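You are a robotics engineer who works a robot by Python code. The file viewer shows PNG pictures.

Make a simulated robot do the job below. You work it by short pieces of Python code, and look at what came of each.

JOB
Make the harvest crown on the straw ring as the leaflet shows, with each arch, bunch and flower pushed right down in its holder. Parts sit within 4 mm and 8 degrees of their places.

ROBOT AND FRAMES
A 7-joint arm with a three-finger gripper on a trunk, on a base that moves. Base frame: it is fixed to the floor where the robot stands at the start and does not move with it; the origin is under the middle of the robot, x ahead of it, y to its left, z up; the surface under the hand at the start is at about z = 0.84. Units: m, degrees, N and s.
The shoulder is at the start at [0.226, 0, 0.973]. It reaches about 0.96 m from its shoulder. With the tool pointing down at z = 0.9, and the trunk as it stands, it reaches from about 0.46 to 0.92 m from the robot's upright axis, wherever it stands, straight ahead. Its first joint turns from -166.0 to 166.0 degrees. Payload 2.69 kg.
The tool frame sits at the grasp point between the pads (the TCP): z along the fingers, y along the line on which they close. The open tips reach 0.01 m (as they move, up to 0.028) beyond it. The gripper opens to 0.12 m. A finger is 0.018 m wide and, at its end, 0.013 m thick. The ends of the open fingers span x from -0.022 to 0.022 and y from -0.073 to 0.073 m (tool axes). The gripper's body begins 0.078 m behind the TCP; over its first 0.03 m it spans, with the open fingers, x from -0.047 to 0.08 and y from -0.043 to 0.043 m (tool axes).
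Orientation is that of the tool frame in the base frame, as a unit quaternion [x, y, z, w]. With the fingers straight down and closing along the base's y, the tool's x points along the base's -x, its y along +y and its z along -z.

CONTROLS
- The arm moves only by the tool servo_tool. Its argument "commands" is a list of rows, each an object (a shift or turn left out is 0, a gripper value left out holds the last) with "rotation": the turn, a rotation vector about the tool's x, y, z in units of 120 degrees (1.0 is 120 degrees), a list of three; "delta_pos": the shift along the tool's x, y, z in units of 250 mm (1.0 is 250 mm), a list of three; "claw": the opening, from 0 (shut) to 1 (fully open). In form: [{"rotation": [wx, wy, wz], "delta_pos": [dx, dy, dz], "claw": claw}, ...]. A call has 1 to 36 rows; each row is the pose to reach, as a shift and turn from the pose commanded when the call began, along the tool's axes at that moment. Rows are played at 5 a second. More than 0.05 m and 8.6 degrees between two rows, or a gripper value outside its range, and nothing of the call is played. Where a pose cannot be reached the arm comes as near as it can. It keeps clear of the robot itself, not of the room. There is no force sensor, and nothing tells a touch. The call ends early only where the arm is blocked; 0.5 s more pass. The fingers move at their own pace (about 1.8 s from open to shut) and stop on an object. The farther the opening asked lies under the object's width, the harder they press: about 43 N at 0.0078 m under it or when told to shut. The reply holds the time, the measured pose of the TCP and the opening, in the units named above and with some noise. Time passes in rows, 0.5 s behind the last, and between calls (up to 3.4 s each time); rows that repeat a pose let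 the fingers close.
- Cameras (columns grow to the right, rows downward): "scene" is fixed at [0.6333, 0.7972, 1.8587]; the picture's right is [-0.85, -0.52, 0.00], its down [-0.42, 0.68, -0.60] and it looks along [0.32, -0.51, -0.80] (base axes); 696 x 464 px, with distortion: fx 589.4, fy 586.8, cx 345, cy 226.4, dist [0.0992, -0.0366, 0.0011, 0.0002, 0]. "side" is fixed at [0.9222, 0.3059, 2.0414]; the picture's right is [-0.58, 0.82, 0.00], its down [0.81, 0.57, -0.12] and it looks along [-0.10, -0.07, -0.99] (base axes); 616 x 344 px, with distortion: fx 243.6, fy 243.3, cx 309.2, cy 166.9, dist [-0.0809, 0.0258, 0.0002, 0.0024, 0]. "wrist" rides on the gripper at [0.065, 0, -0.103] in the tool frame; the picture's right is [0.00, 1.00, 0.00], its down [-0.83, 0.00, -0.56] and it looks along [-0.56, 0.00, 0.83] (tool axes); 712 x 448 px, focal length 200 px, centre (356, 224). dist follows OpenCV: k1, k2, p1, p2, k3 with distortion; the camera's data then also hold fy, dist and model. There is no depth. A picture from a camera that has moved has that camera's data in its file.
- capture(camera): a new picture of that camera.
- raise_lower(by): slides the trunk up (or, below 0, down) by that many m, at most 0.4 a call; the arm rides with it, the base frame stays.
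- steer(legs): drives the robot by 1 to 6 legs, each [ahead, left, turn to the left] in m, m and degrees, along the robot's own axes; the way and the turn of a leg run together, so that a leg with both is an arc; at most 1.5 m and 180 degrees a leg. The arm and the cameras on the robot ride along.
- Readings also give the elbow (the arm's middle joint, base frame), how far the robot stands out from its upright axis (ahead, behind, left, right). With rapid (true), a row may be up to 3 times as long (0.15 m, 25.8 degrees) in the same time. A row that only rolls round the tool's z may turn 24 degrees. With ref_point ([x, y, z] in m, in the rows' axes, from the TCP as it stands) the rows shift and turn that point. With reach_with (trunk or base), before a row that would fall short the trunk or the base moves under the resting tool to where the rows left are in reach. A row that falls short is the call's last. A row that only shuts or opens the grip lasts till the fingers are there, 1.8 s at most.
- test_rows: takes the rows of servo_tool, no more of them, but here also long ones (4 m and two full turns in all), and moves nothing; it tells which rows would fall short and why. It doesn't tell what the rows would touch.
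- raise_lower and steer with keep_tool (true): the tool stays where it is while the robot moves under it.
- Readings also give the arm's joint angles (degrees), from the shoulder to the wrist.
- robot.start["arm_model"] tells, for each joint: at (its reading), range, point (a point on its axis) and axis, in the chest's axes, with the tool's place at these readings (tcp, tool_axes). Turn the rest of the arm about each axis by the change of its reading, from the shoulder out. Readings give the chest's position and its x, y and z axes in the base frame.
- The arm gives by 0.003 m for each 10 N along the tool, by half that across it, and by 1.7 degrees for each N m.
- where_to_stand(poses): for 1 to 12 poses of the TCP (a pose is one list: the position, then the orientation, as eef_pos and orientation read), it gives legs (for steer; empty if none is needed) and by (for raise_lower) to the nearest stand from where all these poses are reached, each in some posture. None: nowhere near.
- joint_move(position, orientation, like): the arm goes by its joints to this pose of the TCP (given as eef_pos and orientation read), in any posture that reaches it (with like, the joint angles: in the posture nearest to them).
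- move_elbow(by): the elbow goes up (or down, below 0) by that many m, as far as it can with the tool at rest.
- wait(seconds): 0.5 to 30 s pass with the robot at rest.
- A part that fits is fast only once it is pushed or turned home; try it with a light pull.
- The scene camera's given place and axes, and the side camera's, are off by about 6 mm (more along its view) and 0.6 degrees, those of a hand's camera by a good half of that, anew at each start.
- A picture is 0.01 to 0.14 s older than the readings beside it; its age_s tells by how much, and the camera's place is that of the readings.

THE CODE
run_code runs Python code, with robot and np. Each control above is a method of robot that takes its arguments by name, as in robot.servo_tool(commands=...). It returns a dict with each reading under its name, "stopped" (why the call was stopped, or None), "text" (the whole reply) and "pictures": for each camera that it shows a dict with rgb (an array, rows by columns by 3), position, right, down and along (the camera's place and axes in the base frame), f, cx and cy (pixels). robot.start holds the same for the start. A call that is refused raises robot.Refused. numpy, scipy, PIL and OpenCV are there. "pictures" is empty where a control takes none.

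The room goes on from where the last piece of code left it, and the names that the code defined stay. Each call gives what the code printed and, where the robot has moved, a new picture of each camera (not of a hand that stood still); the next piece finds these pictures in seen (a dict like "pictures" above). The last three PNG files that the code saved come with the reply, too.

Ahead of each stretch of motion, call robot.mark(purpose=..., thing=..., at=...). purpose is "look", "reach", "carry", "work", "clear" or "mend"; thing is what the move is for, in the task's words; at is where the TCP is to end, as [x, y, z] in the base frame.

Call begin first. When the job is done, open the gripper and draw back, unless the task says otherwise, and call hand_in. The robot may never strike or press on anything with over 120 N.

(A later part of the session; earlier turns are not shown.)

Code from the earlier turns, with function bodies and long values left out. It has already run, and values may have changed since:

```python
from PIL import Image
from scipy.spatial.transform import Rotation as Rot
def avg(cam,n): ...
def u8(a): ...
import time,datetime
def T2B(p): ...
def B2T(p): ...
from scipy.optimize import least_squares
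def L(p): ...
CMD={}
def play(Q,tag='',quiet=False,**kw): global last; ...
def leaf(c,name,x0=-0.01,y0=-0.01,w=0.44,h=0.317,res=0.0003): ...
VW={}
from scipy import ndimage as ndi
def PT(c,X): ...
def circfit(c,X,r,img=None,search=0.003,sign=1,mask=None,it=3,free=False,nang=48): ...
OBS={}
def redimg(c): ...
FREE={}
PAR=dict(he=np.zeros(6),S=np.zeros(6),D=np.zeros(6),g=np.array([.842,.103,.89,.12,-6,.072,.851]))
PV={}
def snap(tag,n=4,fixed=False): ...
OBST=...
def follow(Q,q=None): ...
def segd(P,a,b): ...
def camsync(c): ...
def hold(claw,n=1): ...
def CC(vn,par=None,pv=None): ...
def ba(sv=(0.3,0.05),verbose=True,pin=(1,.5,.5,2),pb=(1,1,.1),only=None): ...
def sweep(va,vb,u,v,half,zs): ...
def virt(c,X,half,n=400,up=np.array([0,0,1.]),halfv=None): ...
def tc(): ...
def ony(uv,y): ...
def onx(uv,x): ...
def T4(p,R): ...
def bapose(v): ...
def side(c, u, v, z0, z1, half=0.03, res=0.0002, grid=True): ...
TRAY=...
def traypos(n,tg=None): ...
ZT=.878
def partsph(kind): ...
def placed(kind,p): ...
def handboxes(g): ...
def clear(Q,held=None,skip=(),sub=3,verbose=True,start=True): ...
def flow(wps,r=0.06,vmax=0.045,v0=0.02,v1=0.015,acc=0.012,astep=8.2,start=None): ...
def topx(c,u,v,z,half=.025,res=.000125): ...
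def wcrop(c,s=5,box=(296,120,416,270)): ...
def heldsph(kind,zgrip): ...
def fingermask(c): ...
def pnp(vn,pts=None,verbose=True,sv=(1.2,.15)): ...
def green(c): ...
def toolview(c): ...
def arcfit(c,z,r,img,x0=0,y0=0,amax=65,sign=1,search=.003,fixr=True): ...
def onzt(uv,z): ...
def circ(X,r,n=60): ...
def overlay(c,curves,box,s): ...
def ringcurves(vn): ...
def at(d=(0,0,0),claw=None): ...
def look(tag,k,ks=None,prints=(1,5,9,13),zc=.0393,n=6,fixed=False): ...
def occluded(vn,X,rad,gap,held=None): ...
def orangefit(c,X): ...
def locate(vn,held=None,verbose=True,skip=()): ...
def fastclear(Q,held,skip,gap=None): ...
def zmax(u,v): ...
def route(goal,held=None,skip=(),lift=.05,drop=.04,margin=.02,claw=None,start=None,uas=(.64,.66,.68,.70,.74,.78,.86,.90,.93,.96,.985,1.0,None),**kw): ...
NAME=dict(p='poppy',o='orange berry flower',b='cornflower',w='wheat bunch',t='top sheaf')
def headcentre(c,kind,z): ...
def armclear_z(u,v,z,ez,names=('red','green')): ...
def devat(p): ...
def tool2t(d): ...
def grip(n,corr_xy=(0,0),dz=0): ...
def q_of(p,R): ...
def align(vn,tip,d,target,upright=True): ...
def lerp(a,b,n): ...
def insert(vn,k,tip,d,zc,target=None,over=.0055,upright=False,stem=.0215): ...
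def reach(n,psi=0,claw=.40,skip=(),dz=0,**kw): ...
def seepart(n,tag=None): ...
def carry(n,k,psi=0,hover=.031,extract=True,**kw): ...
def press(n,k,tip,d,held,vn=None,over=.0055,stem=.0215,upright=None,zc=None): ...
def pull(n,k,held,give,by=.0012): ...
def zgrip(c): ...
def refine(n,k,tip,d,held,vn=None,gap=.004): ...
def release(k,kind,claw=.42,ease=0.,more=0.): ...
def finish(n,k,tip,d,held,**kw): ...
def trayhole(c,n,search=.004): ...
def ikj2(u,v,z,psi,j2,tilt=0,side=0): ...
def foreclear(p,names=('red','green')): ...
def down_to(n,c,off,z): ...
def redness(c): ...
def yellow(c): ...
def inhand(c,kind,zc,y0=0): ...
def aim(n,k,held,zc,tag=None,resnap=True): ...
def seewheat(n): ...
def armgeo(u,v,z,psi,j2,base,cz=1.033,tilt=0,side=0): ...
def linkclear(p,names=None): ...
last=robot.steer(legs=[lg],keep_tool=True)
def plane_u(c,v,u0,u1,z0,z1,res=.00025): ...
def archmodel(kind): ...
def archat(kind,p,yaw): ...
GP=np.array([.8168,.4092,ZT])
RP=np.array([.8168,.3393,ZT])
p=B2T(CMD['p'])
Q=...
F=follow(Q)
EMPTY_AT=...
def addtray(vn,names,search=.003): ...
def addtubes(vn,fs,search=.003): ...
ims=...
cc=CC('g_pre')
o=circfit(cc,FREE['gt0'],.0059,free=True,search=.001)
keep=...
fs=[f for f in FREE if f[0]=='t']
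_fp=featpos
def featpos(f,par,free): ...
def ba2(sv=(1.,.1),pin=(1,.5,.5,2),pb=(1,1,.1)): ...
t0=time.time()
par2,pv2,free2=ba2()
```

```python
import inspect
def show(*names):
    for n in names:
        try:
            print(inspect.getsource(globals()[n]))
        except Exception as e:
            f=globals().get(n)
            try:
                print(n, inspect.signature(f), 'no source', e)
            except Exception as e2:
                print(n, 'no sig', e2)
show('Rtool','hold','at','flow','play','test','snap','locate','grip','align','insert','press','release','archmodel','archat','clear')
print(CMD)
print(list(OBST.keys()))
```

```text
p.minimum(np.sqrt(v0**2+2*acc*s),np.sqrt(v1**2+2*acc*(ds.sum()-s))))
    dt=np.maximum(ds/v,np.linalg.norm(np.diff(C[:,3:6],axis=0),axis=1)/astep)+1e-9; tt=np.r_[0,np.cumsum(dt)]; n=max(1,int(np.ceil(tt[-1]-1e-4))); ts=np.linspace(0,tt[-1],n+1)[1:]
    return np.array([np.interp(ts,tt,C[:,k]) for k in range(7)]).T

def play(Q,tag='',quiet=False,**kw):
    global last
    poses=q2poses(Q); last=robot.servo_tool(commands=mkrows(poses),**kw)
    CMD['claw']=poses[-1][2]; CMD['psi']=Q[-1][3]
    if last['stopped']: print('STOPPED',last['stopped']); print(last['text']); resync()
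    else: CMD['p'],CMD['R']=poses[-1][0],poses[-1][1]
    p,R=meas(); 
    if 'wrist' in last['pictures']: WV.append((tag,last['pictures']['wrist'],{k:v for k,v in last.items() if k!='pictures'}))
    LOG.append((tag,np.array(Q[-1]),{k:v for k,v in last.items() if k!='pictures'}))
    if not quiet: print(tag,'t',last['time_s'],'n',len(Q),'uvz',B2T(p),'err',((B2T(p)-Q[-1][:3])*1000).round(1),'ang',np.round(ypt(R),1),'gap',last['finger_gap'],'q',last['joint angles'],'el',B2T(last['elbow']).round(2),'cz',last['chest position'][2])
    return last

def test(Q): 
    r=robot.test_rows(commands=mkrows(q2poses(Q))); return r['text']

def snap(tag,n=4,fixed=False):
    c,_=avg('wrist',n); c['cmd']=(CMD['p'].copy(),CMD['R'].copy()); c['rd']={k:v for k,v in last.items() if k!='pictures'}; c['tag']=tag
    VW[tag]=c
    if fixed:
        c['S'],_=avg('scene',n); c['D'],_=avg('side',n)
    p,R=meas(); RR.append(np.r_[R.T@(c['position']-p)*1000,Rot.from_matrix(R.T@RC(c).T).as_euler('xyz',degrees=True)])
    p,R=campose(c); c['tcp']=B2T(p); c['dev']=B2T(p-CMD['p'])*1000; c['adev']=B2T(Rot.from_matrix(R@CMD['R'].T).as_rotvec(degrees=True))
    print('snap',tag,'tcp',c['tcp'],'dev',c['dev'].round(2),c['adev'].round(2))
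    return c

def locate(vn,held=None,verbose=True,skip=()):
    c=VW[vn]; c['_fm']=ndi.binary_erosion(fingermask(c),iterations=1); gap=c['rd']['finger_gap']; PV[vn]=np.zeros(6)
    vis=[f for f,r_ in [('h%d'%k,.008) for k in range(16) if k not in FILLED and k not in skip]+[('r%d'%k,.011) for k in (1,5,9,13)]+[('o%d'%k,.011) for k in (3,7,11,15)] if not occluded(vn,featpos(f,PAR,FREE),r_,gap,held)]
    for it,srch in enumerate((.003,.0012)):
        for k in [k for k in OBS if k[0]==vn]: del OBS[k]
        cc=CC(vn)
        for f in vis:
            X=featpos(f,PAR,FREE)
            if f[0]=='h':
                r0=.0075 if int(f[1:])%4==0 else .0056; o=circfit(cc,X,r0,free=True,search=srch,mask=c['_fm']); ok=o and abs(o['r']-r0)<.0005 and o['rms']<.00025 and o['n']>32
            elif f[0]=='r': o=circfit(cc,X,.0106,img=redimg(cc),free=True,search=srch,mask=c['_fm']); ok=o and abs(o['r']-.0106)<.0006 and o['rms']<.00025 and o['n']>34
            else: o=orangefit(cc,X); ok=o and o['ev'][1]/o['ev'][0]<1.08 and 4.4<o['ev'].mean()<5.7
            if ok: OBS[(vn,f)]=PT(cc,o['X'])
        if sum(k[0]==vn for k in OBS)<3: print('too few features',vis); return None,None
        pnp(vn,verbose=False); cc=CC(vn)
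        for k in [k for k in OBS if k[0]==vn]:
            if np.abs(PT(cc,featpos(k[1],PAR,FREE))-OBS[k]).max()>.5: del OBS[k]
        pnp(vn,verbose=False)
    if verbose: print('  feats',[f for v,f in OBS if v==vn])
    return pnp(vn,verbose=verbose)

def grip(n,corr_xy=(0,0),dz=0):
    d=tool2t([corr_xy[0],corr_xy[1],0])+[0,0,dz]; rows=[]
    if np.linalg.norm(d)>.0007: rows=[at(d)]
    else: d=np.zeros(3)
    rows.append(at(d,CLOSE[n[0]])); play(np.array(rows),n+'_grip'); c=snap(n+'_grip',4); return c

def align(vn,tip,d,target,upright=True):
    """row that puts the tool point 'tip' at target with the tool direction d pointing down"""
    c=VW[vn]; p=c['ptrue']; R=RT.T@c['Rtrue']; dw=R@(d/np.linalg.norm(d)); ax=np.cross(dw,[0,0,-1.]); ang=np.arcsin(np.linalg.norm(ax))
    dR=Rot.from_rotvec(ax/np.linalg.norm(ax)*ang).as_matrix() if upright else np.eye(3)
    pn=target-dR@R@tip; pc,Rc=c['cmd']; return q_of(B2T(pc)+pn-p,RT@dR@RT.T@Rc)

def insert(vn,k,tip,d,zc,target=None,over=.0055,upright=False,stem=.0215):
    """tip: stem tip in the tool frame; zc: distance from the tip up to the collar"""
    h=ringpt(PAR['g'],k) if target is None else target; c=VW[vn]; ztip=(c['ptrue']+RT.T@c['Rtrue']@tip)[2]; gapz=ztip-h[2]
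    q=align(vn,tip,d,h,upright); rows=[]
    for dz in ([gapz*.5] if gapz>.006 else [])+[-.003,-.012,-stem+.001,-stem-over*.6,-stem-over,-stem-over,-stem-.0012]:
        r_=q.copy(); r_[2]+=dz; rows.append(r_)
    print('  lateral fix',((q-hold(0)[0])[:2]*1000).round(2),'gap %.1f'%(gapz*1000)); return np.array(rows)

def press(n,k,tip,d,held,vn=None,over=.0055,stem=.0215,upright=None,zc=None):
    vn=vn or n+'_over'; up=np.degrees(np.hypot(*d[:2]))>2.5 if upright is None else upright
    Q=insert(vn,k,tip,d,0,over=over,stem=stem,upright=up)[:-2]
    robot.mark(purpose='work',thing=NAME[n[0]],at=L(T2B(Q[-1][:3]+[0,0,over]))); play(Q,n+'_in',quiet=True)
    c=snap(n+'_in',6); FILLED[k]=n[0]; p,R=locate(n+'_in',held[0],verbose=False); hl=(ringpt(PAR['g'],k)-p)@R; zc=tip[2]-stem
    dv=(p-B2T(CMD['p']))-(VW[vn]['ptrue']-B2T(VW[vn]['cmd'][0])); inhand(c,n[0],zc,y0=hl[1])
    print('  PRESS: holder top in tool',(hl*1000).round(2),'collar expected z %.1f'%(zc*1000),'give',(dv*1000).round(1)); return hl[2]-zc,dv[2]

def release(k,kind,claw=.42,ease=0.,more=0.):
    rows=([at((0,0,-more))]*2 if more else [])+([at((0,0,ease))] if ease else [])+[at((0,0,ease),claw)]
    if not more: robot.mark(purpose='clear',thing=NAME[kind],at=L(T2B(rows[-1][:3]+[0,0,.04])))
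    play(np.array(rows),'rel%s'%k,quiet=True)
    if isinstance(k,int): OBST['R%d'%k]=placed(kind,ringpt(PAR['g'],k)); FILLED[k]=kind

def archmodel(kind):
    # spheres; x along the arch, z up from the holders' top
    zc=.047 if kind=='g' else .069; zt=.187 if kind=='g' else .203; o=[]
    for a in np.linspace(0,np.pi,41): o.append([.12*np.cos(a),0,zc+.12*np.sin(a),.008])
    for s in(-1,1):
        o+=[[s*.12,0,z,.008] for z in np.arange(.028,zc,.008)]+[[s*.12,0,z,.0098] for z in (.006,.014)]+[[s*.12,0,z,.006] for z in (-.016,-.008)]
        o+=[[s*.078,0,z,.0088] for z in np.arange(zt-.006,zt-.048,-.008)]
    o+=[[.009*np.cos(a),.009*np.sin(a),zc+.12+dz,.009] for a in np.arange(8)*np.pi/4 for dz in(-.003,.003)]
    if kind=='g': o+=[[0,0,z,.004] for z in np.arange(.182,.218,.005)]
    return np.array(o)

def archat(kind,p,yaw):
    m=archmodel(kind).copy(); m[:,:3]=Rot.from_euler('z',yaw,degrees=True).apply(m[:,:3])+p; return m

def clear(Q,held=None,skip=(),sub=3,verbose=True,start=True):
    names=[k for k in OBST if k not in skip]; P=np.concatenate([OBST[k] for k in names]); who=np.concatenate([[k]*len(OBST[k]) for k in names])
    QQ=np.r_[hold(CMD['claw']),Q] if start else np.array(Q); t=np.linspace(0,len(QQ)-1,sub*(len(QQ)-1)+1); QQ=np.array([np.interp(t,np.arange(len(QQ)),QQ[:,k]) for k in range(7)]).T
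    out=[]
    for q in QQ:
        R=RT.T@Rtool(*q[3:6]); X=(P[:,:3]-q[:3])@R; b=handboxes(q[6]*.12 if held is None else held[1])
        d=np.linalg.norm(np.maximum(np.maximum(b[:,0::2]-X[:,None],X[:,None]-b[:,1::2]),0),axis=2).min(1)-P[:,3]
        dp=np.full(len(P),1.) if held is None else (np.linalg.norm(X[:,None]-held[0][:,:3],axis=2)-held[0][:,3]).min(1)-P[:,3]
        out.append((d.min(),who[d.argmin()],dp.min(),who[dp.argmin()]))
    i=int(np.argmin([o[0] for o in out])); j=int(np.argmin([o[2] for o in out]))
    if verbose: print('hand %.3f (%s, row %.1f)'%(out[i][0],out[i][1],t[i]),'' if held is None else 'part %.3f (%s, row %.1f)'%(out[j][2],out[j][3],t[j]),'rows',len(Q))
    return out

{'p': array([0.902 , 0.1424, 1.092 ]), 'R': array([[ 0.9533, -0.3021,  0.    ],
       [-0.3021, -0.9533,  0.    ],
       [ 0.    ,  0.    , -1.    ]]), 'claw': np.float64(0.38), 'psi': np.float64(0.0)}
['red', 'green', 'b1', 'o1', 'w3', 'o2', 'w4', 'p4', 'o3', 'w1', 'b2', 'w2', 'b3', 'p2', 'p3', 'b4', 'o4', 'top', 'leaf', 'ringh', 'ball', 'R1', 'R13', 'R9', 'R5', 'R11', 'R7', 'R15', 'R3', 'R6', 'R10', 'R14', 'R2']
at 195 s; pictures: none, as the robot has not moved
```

```python
c=VW['g_pre']; print(c.keys())
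Image.fromarray(u8(c['rgb'])).resize((1424,896),Image.LANCZOS).save('a.png')
S_,_=avg('scene',4); Image.fromarray(u8(S_['rgb'])).resize((1392,928),Image.LANCZOS).save('b.png')
D_,_=avg('side',4); Image.fromarray(u8(D_['rgb'])).resize((1232,688),Image.LANCZOS).save('c.png')
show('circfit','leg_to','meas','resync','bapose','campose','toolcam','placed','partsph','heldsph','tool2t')
print(last['text'])
```

```text
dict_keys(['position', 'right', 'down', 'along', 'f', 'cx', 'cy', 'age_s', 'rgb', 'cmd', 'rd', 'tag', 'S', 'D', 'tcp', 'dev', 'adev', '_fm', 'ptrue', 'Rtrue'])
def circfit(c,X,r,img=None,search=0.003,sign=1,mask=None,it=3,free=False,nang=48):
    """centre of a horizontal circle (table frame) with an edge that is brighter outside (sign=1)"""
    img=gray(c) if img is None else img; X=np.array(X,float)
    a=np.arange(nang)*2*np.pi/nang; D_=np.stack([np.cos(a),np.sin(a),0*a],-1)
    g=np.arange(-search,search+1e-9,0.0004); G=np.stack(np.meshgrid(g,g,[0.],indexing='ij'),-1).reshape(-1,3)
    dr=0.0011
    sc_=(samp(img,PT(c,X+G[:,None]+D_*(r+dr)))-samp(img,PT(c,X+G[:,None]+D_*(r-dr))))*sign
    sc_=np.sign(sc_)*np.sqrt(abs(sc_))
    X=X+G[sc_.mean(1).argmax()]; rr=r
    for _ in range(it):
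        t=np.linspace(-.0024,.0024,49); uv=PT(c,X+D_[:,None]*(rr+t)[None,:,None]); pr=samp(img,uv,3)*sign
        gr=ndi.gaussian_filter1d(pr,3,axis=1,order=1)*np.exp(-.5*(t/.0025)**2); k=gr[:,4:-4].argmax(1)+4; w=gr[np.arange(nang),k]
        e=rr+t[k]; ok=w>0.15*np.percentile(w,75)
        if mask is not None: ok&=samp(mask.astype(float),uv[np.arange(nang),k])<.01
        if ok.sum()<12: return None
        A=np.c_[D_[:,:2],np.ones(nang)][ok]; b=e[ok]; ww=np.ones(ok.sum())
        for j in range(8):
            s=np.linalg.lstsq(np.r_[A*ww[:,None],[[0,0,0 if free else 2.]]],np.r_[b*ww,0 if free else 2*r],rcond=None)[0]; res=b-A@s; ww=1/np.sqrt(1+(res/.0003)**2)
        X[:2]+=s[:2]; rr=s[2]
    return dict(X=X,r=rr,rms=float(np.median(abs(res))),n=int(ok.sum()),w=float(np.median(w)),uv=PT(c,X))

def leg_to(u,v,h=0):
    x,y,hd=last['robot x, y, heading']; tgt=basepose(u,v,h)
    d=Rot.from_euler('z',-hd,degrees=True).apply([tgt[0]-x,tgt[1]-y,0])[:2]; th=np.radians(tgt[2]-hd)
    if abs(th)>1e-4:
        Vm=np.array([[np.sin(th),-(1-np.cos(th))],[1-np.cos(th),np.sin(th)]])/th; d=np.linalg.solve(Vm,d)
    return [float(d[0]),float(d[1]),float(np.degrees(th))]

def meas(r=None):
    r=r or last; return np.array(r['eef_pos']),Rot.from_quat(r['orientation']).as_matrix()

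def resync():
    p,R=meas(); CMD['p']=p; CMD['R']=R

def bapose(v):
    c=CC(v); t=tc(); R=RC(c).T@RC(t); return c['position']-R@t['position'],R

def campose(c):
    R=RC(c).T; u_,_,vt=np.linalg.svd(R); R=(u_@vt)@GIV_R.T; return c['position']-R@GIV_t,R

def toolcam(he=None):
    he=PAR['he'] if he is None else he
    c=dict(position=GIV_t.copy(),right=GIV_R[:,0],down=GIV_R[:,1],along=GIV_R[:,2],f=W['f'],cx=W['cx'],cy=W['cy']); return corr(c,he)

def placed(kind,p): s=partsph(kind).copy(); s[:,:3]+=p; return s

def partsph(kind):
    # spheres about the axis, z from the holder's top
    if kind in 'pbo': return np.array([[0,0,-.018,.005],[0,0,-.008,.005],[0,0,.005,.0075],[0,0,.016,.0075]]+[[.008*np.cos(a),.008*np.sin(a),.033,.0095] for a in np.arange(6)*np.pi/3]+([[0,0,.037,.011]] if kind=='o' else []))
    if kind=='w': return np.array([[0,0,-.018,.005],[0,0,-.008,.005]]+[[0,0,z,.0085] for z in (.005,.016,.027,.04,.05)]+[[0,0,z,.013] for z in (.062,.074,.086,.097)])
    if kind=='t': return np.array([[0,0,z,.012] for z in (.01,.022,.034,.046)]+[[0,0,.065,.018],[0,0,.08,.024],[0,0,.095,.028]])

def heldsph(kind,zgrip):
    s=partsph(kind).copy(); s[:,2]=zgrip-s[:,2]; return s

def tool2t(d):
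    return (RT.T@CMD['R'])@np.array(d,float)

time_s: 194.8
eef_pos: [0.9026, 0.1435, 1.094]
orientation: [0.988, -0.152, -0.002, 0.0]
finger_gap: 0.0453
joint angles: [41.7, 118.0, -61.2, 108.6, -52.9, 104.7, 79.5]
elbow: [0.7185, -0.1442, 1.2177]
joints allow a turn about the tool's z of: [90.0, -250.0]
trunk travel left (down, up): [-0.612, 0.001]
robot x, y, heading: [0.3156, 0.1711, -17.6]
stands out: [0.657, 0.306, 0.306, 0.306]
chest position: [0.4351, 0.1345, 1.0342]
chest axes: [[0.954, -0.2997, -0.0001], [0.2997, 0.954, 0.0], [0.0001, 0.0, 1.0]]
at 195 s; pictures: a.png, b.png, c.png
```

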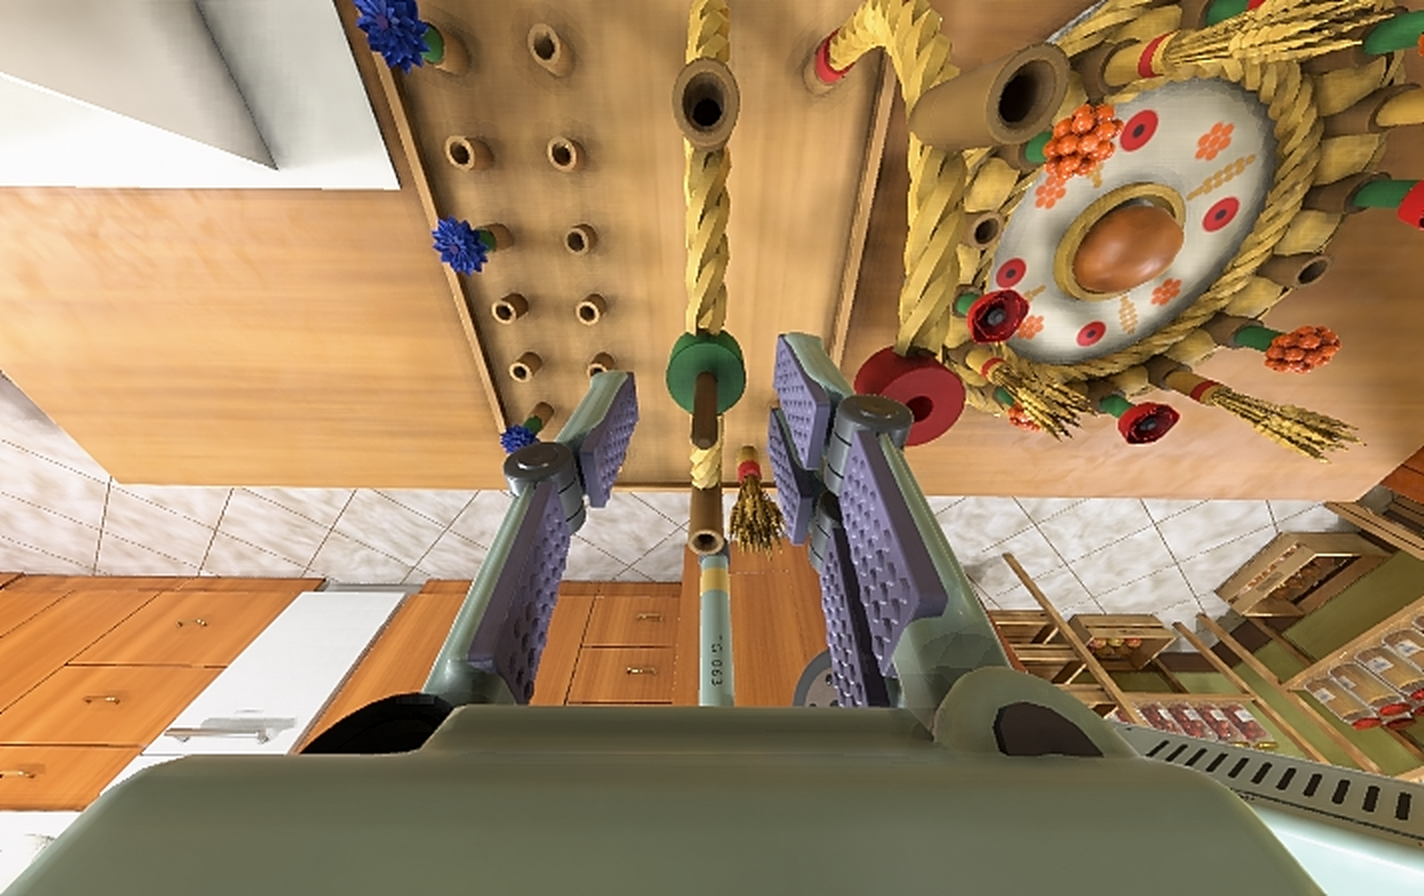

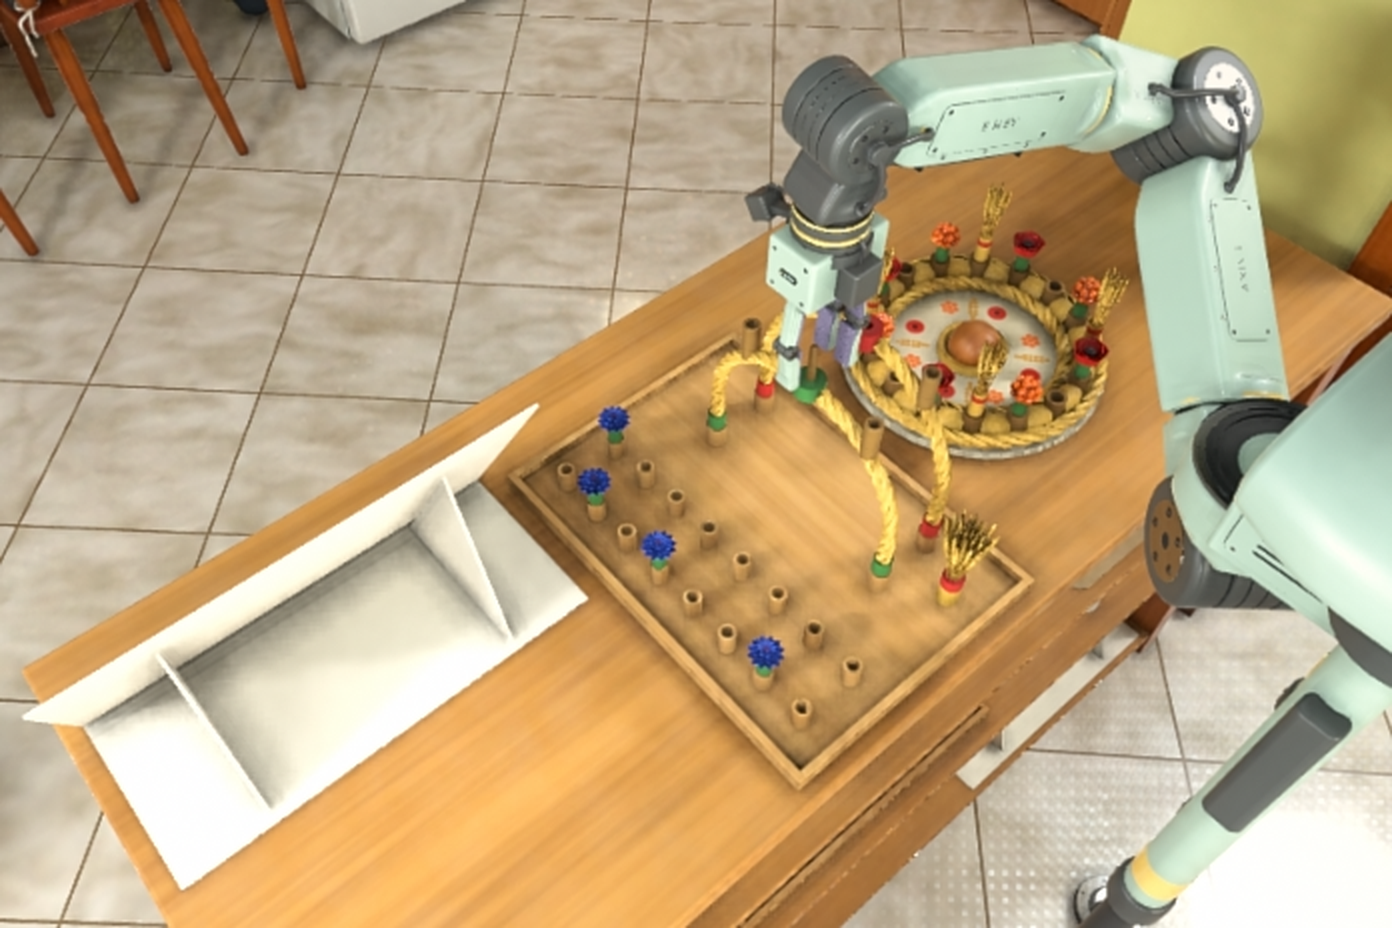

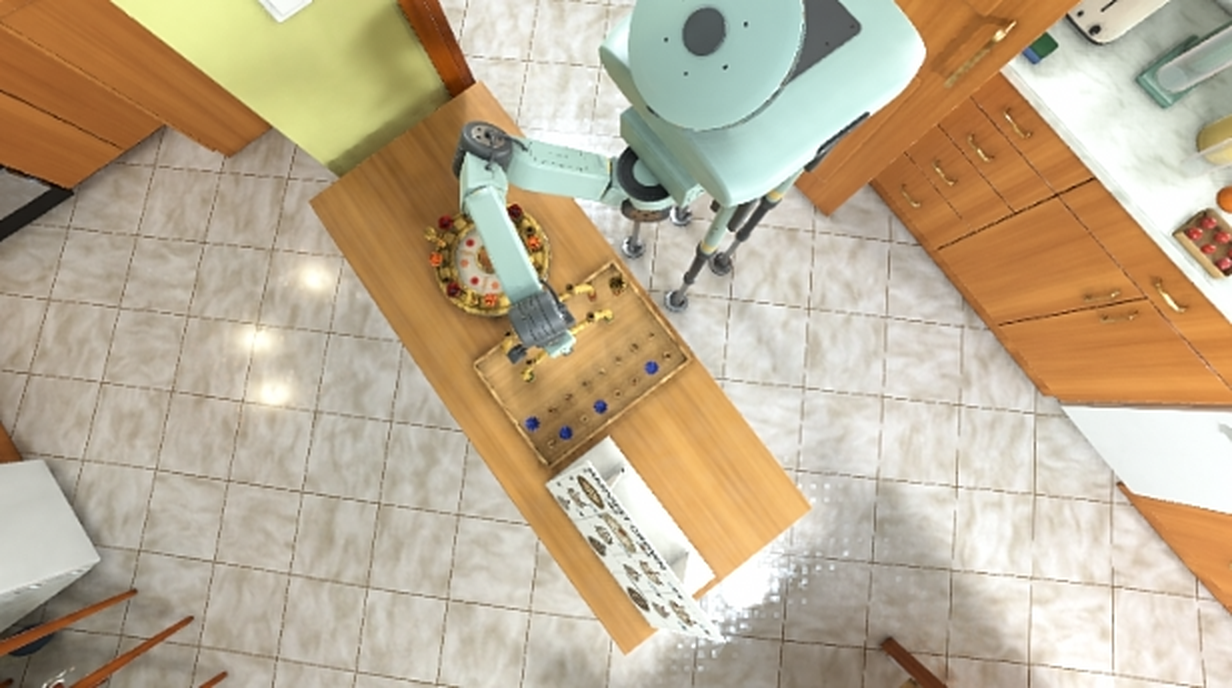

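```python
import os
print(type(leaf), getattr(leaf,'shape',None))
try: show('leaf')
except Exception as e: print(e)
for i,k in enumerate(('leaf1','leaf2')):
    c=VW[k]; print(c['rgb'].shape)
    Image.fromarray(u8(c['rgb'])).resize((1780,1120),Image.LANCZOS).save('ab'[i]+'.png')
```

```text
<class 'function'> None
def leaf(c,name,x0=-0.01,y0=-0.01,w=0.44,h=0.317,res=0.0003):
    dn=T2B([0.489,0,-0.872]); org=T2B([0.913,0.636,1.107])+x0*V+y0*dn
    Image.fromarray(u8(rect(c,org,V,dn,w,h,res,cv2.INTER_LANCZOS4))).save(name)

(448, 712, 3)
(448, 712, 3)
at 195 s; pictures: a.png, b.png
```

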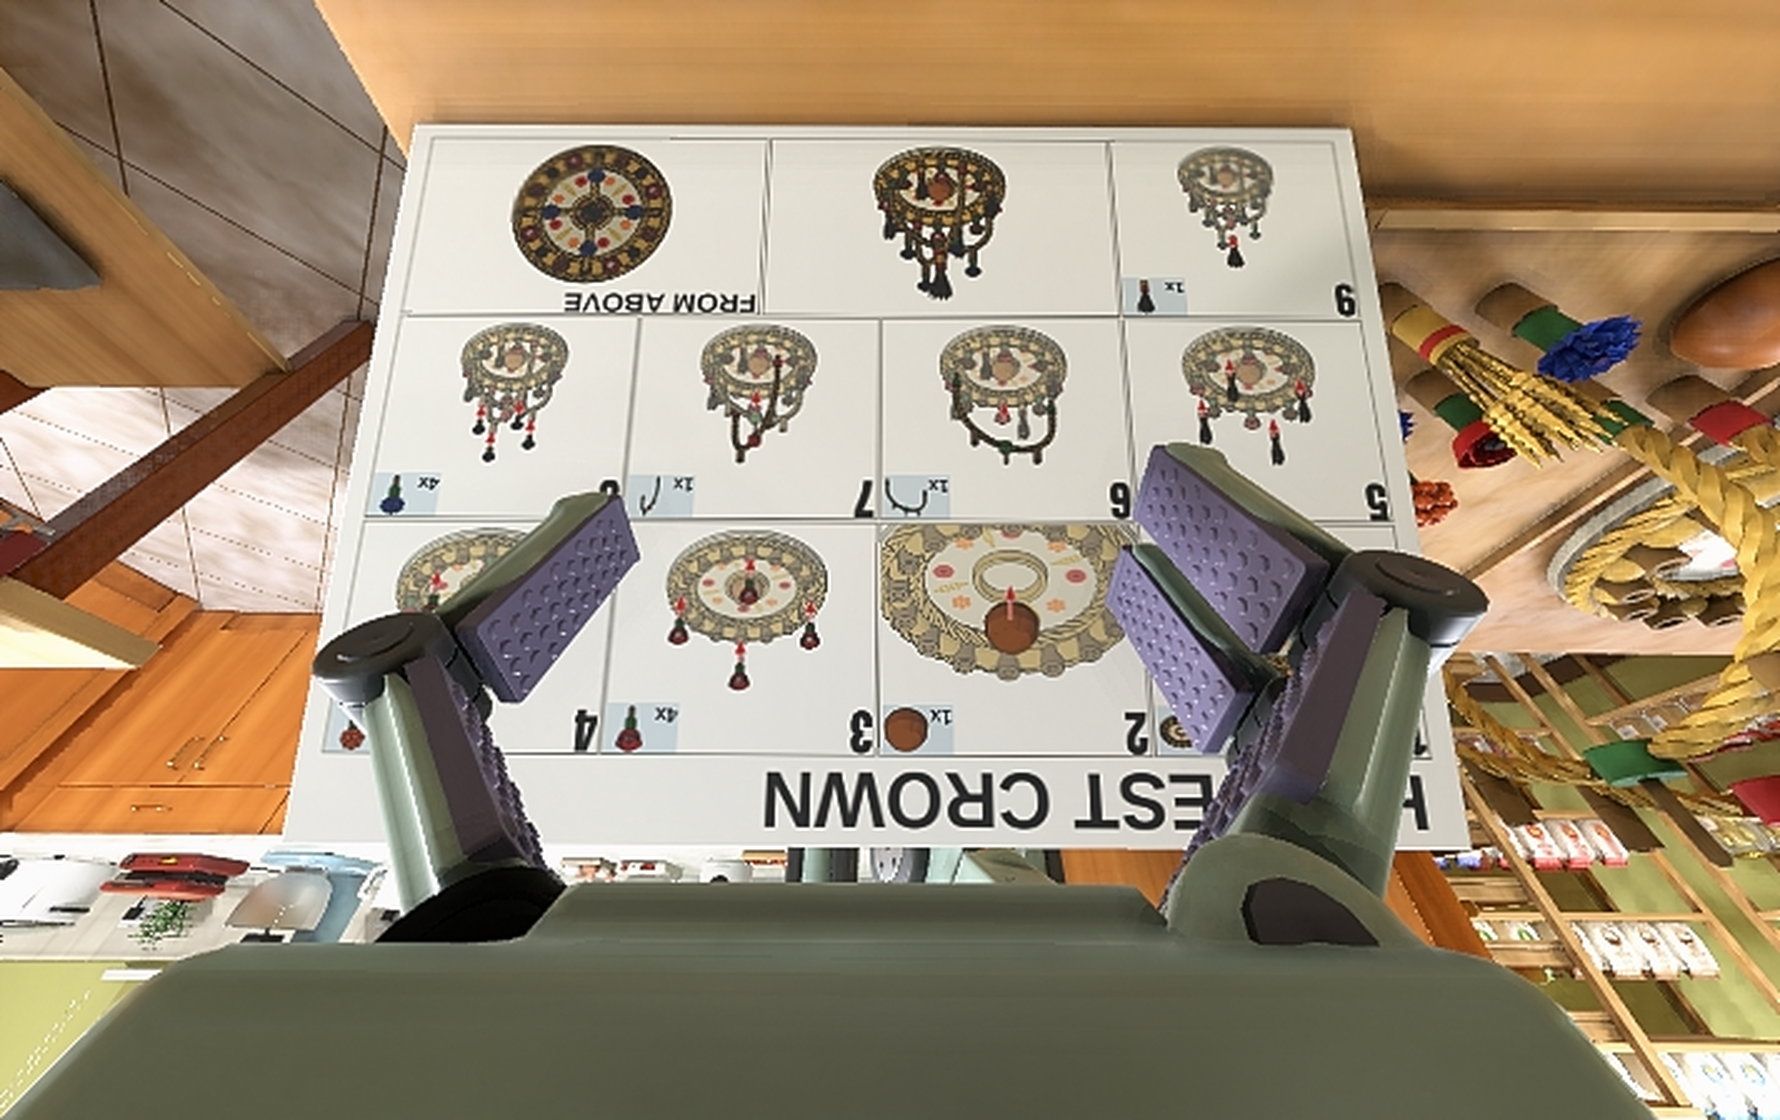

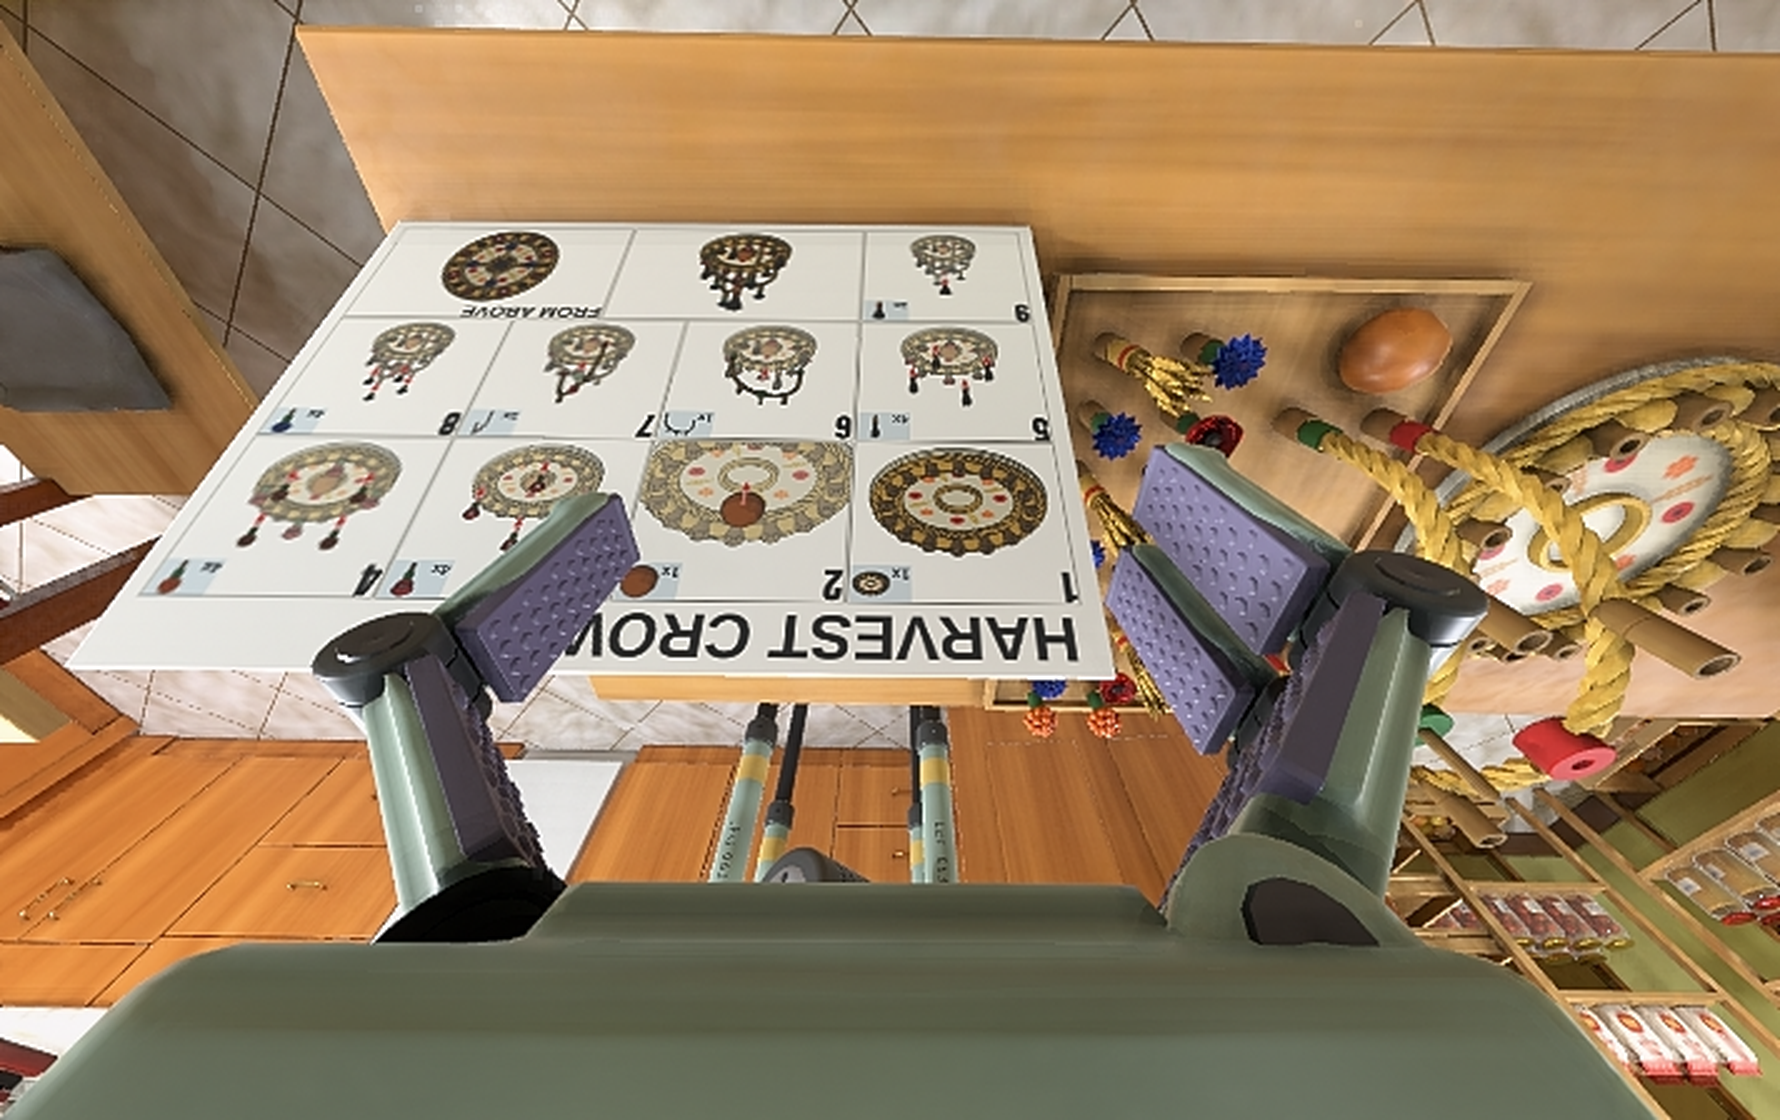

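```python
for k in list(OBST):
    if k[0] in 'pow' and len(k)==2: print(k,len(OBST[k]),OBST[k][:,2].max(),end='; ')
print()
ZGA=1.044
def archheld(kind,zg):
    m=archmodel(kind).copy(); h=m.copy(); h[:,1]=-m[:,1]; h[:,2]=(zg-ZT)-m[:,2]; return h
HG=archheld('g',ZGA)
g=PAR['g']; z0=ZGA+g[2]-ZT; print('seat TCP z',z0)
st=np.r_[GP,ZGA,0,0,0,.19] if len(GP)==2 else None
print(GP)
wp=[(0.8168,0.4092,1.10,0,0,0,None,.015),(0.83,0.425,1.14,-3,0,0),(0.92,0.44,1.165,-40,0,0),(0.99,0.37,1.165,-85,0,0),(0.99,0.2,1.165,-95.6,0,0),(0.96,0.093,1.172,-95.6,0,0),(0.85,0.097,1.178,-95.6,0,0,None,.02),(g[0],g[1],1.14,-95.6,0,0,None,.02),(g[0],g[1],z0+.03,-95.6,0,0)]
Q=flow(wp,start=np.r_[GP[:2],ZGA+.037,0,0,0,.19])
o=clear(Q,held=(HG,.03),skip=('green',),start=False)
for i,q in enumerate(Q): print(i,q[:4].round(3),'zmax %.3f'%zmax(*q[:2]),'hand %.3f %s part %.3f %s'%o[3*i])
```

```text
o1 1 0.869; w3 1 0.869; o2 1 0.869; w4 1 0.869; p4 1 0.869; o3 1 0.869; w1 1 0.869; w2 1 0.869; p2 1 0.869; p3 1 0.869; o4 1 0.869; 
seat TCP z 1.0570526986925177
[0.8168 0.4092 0.878 ]
hand 0.028 (red, row 0.0) part 0.008 (ringh, row 22.0) rows 23
0 [ 0.819  0.412  1.105 -0.507] zmax 1.186 hand 0.028 red part 0.033 top
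1 [ 0.833  0.423  1.134 -4.894] zmax 1.185 hand 0.051 red part 0.058 red
2 [  0.854   0.428   1.145 -12.806] zmax 1.183 hand 0.066 red part 0.056 red
3 [  0.873   0.432   1.152 -20.719] zmax 1.181 hand 0.069 red part 0.056 red
4 [  0.892   0.434   1.157 -28.631] zmax 1.180 hand 0.072 red part 0.058 red
5 [  0.909   0.432   1.16  -36.543] zmax 1.179 hand 0.074 red part 0.060 red
6 [  0.924   0.427   1.163 -44.456] zmax 1.177 hand 0.075 red part 0.062 red
7 [  0.938   0.419   1.164 -52.368] zmax 1.175 hand 0.075 red part 0.066 red
8 [  0.951   0.408   1.165 -60.281] zmax 1.174 hand 0.075 red part 0.071 red
9 [  0.964   0.395   1.165 -68.193] zmax 1.173 hand 0.076 red part 0.077 b2
10 [  0.975   0.377   1.165 -76.105] zmax 1.171 hand 0.077 red part 0.066 b1
11 [  0.986   0.348   1.165 -84.018] zmax 1.171 hand 0.080 red part 0.060 R2
12 [  0.99    0.305   1.165 -89.074] zmax 1.171 hand 0.083 red part 0.039 R2
13 [  0.99    0.261   1.165 -91.782] zmax 1.171 hand 0.099 red part 0.046 R2
14 [  0.988   0.218   1.165 -94.056] zmax 1.171 hand 0.125 red part 0.050 red
15 [  0.982   0.175   1.167 -95.34 ] zmax 1.172 hand 0.140 R2 part 0.045 R15
16 [  0.97    0.133   1.169 -95.6  ] zmax 1.172 hand 0.143 R2 part 0.023 R14
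17 [  0.942   0.102   1.173 -95.6  ] zmax 1.175 hand 0.153 R2 part 0.013 R14
18 [  0.899   0.095   1.175 -95.6  ] zmax 1.180 hand 0.162 R14 part 0.022 R2
19 [  0.856   0.097   1.175 -95.6  ] zmax 1.183 hand 0.165 R14 part 0.054 R3
20 [  0.841   0.104   1.138 -95.6  ] zmax 1.185 hand 0.136 R10 part 0.034 R13
21 [  0.84    0.104   1.107 -95.6  ] zmax 1.185 hand 0.112 R6 part 0.023 R13
22 [  0.84    0.104   1.087 -95.6  ] zmax 1.185 hand 0.098 R6 part 0.008 ringh
at 195 s; pictures: none, as the robot has not moved
```

```python
robot.mark(purpose='reach',thing='green arch',at=L(T2B([GP[0],GP[1],ZGA])))
Q=flow([(0.8166,0.4083,ZGA,0,0,0,.36)],v0=.02,v1=.008)
print(Q.round(4)); clear(Q,skip=('green',))
play(Q,'g_at')
c=snap('g_at',8,fixed=True)
locate('g_at')
Image.fromarray(u8(c['rgb'])).resize((1424,896),Image.LANCZOS).save('a.png')
```

```text
[[ 0.8167  0.4082  1.0723 -0.      0.      0.      0.3718]
 [ 0.8166  0.4083  1.0543 -0.      0.      0.      0.3643]
 [ 0.8166  0.4083  1.044   0.      0.      0.      0.36  ]]
hand 0.007 (red, row 2.7)  rows 3
g_at t 195.9 n 3 uvz [0.8179 0.4108 1.0477] err [1.3 2.5 3.7] ang [ 0.1  0.1 -0.1] gap 0.0434 q [42.4, 115.1, -65.1, 114.3, -56.3, 100.1, 80.8] el [0.73 0.07 1.2 ] cz 1.0341
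snap g_at tcp [0.8174 0.4105 1.0456] dev [0.85 2.17 1.62] [-0.04  0.25 -0.04]
too few features ['r9', 'o15']
at 196 s; pictures: scene, wrist, side, a.png
```

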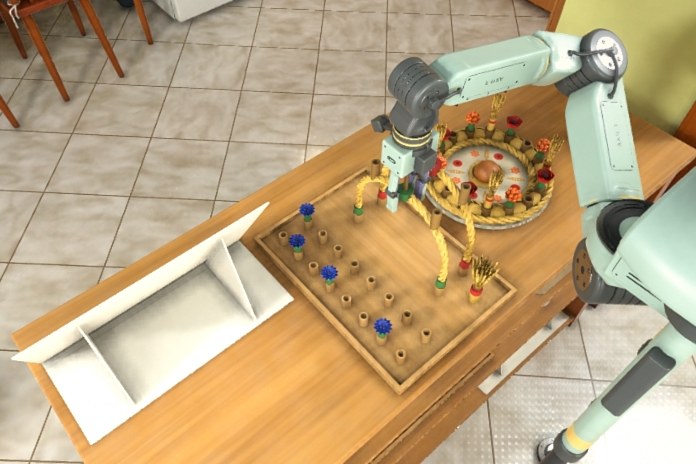

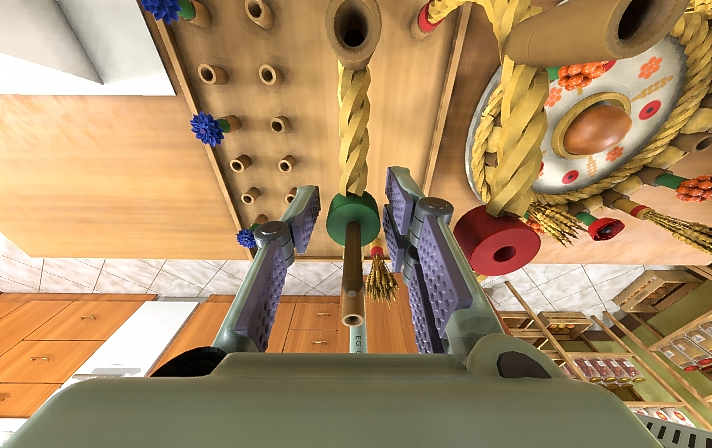

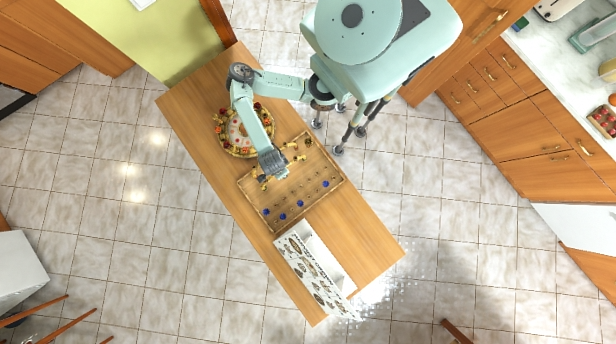

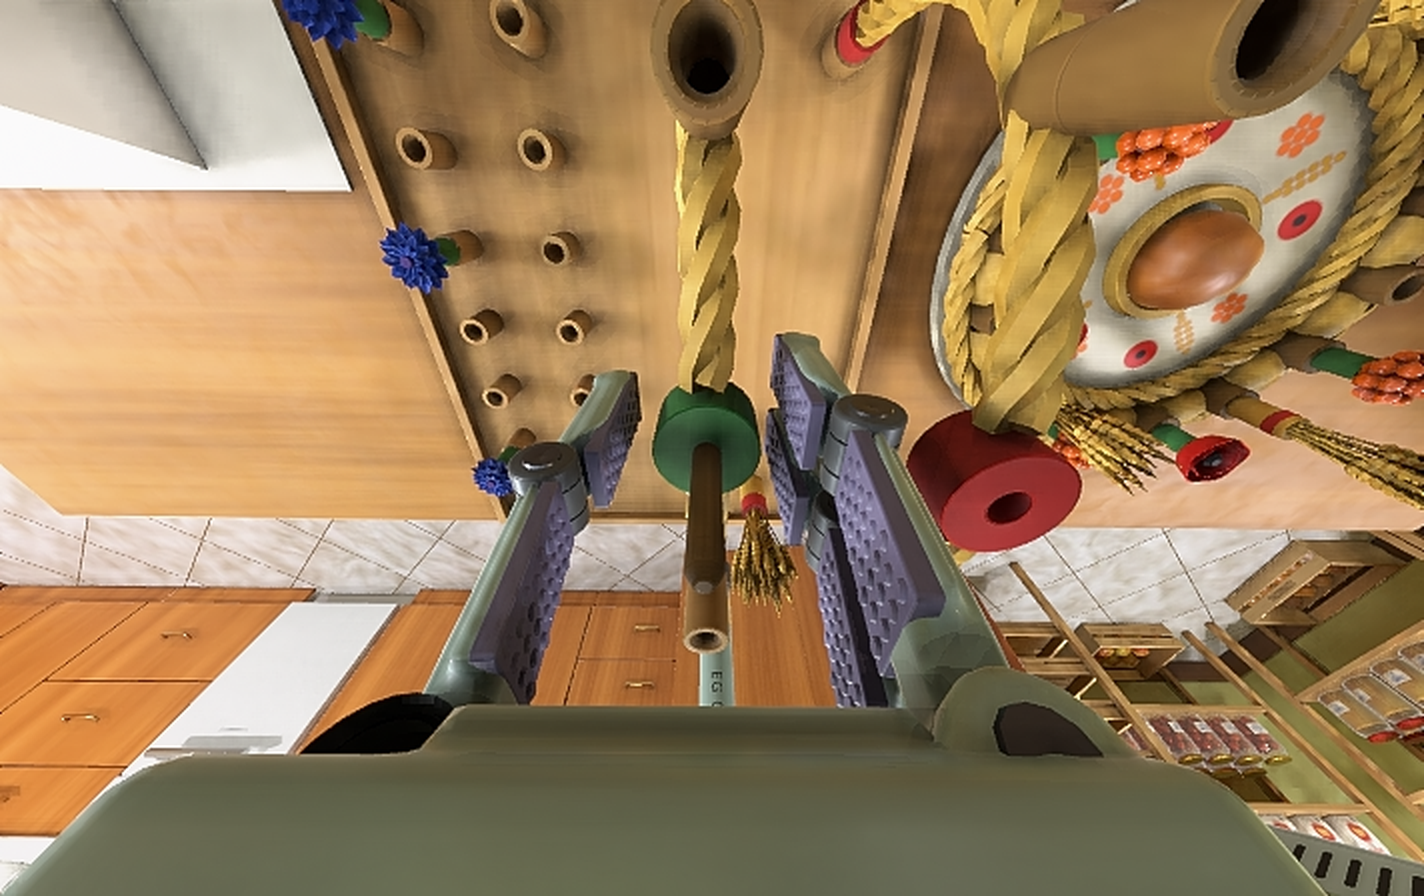

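```python
import copy
CAL={'old':(PAR,PV,FREE),'new':(par2,dict(pv2),{**{k:v.copy() for k,v in FREE.items() if k[0]=='L' or k=='ball'},**free2})}
def usecal(n):
    global PAR,PV,FREE,CALN
    PAR,PV,FREE=CAL[n]; CALN=n
print([k for k in FREE if k[0]=='t'],[k for k in free2])
usecal('new')
EMPTY=[n for n in TRAY if n[0] in 'pow']
def trayobs(vn,names=EMPTY,search=.003):
    cc=CC(vn); fm=ndi.binary_erosion(fingermask(VW[vn])); s=''
    for n in names:
        X=featpos('t'+n,PAR,FREE); uv=PT(cc,X)
        if not(8<uv[0]<704 and 6<uv[1]<345): continue
        o=circfit(cc,X,.0055,free=True,search=search,mask=fm)
        if o and abs(o['r']-.0055)<.0005 and o['rms']<.00022 and o['n']>34: OBS[(vn,'t'+n)]=o['uv']; s+=' %s(%.1f,%.1f)'%(n,*((o['X']-X)[:2]*1000))
    print(vn,s)
def ringobs(vn,fs,srch=.002):
    cc=CC(vn); c=VW[vn]; c['_fm']=ndi.binary_erosion(fingermask(c),iterations=1); s=''
    for f in fs:
        X=featpos(f,PAR,FREE)
        if f[0]=='h':
            r0=.0075 if int(f[1:])%4==0 else .0056; o=circfit(cc,X,r0,free=True,search=srch,mask=c['_fm']); ok=o and abs(o['r']-r0)<.0005 and o['rms']<.00025 and o['n']>32
        elif f[0]=='r': o=circfit(cc,X,.0106,img=redimg(cc),free=True,search=srch,mask=c['_fm']); ok=o and abs(o['r']-.0106)<.0006 and o['rms']<.00025 and o['n']>34
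        else: o=orangefit(cc,X); ok=o and o['ev'][1]/o['ev'][0]<1.08 and 4.4<o['ev'].mean()<5.7
        if ok: OBS[(vn,f)]=PT(cc,o['X']); s+=' %s(%.1f,%.1f)'%(f,*((o['X']-X)[:2]*1000))
        else: s+=' X'+f
    print(vn,s)
PV['g_at']=np.zeros(6)
trayobs('g_at'); ringobs('g_at',['r9','r13','o15','o11','h12']); pnp('g_at'); trayobs('g_at',search=.0012); ringobs('g_at',['r9','r13','o15','o11','h12'],.0012); pnp('g_at')
for f in ['gt0','gt1','rhub','rt0']:
    cc=CC('g_at'); o=circfit(cc,FREE[f],.0046 if f=='rhub' else .0056,free=True,search=.002); print(f,o and ((o['X']-FREE[f])*1000).round(2),o and round(o['r']*1000,2),o and round(o['rms']*1000,2))
cc=CC('g_at')
def circ3(X,r,n=48): a=np.linspace(0,2*np.pi,n); return np.array(X)+r*np.c_[np.cos(a),np.sin(a),0*a]
hub=np.r_[(FREE['gt0']+FREE['gt1'])[:2]/2,1.054]
cur=[(PT(cc,circ3(hub,.015)),(0,255,255)),(PT(cc,circ3(hub-[0,0,.021],.015)),(0,255,255)),(PT(cc,circ3(hub,.004)),(255,255,0)),(PT(cc,circ3(hub+[0,0,.043],.002)),(255,255,0))]
for f in('gt0','gt1'): cur+=[(PT(cc,circ3(FREE[f],r_)),(0,255,255)) for r_ in(.0057,.0083)]
Image.fromarray(np.hstack([overlay(cc,cur,(310,0,400,150),7),overlay(cc,cur,(310,180,400,330),7)])).save('a.png')
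usecal('old')
```

```text
[] ['L0', 'L1', 'L10', 'L11', 'L12', 'L13', 'L14', 'L15', 'L16', 'L17', 'L18', 'L19', 'L2', 'L20', 'L21', 'L22', 'L23', 'L24', 'L25', 'L26', 'L27', 'L28', 'L29', 'L3', 'L30', 'L31', 'L32', 'L33', 'L34', 'L4', 'L5', 'L6', 'L7', 'L8', 'L9', 'TA', 'TB', 'gt0', 'gt1', 'rhub', 'rt0', 'rt1']
g_at  p1(-0.8,-0.0) o1(-0.5,0.0) w3(-0.6,-0.3) o2(-0.4,-0.3) w2(-0.5,-0.4)
g_at  r9(0.4,0.7) r13(0.3,1.2) o15(0.3,1.1) Xo11 h12(0.6,1.2)
pnp g_at 9 rms 0.10 pv [ 0.17  0.36 -0.7   0.06 -0.06  0.09] tcp [0.8176 0.4104 1.0463] dev [1.04 2.13 2.34] [-0.03  0.19 -0.15]
g_at  p1(-0.1,0.0) o1(0.1,0.1) w3(-0.2,-0.1) o2(-0.1,-0.0) w2(0.2,-0.1)
g_at  r9(-0.1,0.0) r13(-0.1,0.1) o15(0.1,0.0) Xo11 h12(0.0,-0.0)
pnp g_at 9 rms 0.10 pv [ 0.15  0.39 -0.68  0.07 -0.06  0.09] tcp [0.8176 0.4104 1.0463] dev [1.02 2.14 2.33] [-0.04  0.18 -0.15]
gt0 [0.34 1.11 0.  ] 4.98 0.24
gt1 [-0.21 -0.25  0.  ] 5.99 0.11
rhub [-0.02 -0.47  0.  ] 4.87 0.09
rt0 [-0.18 -1.55  0.  ] 7.08 0.37
at 196 s; pictures: a.png
```

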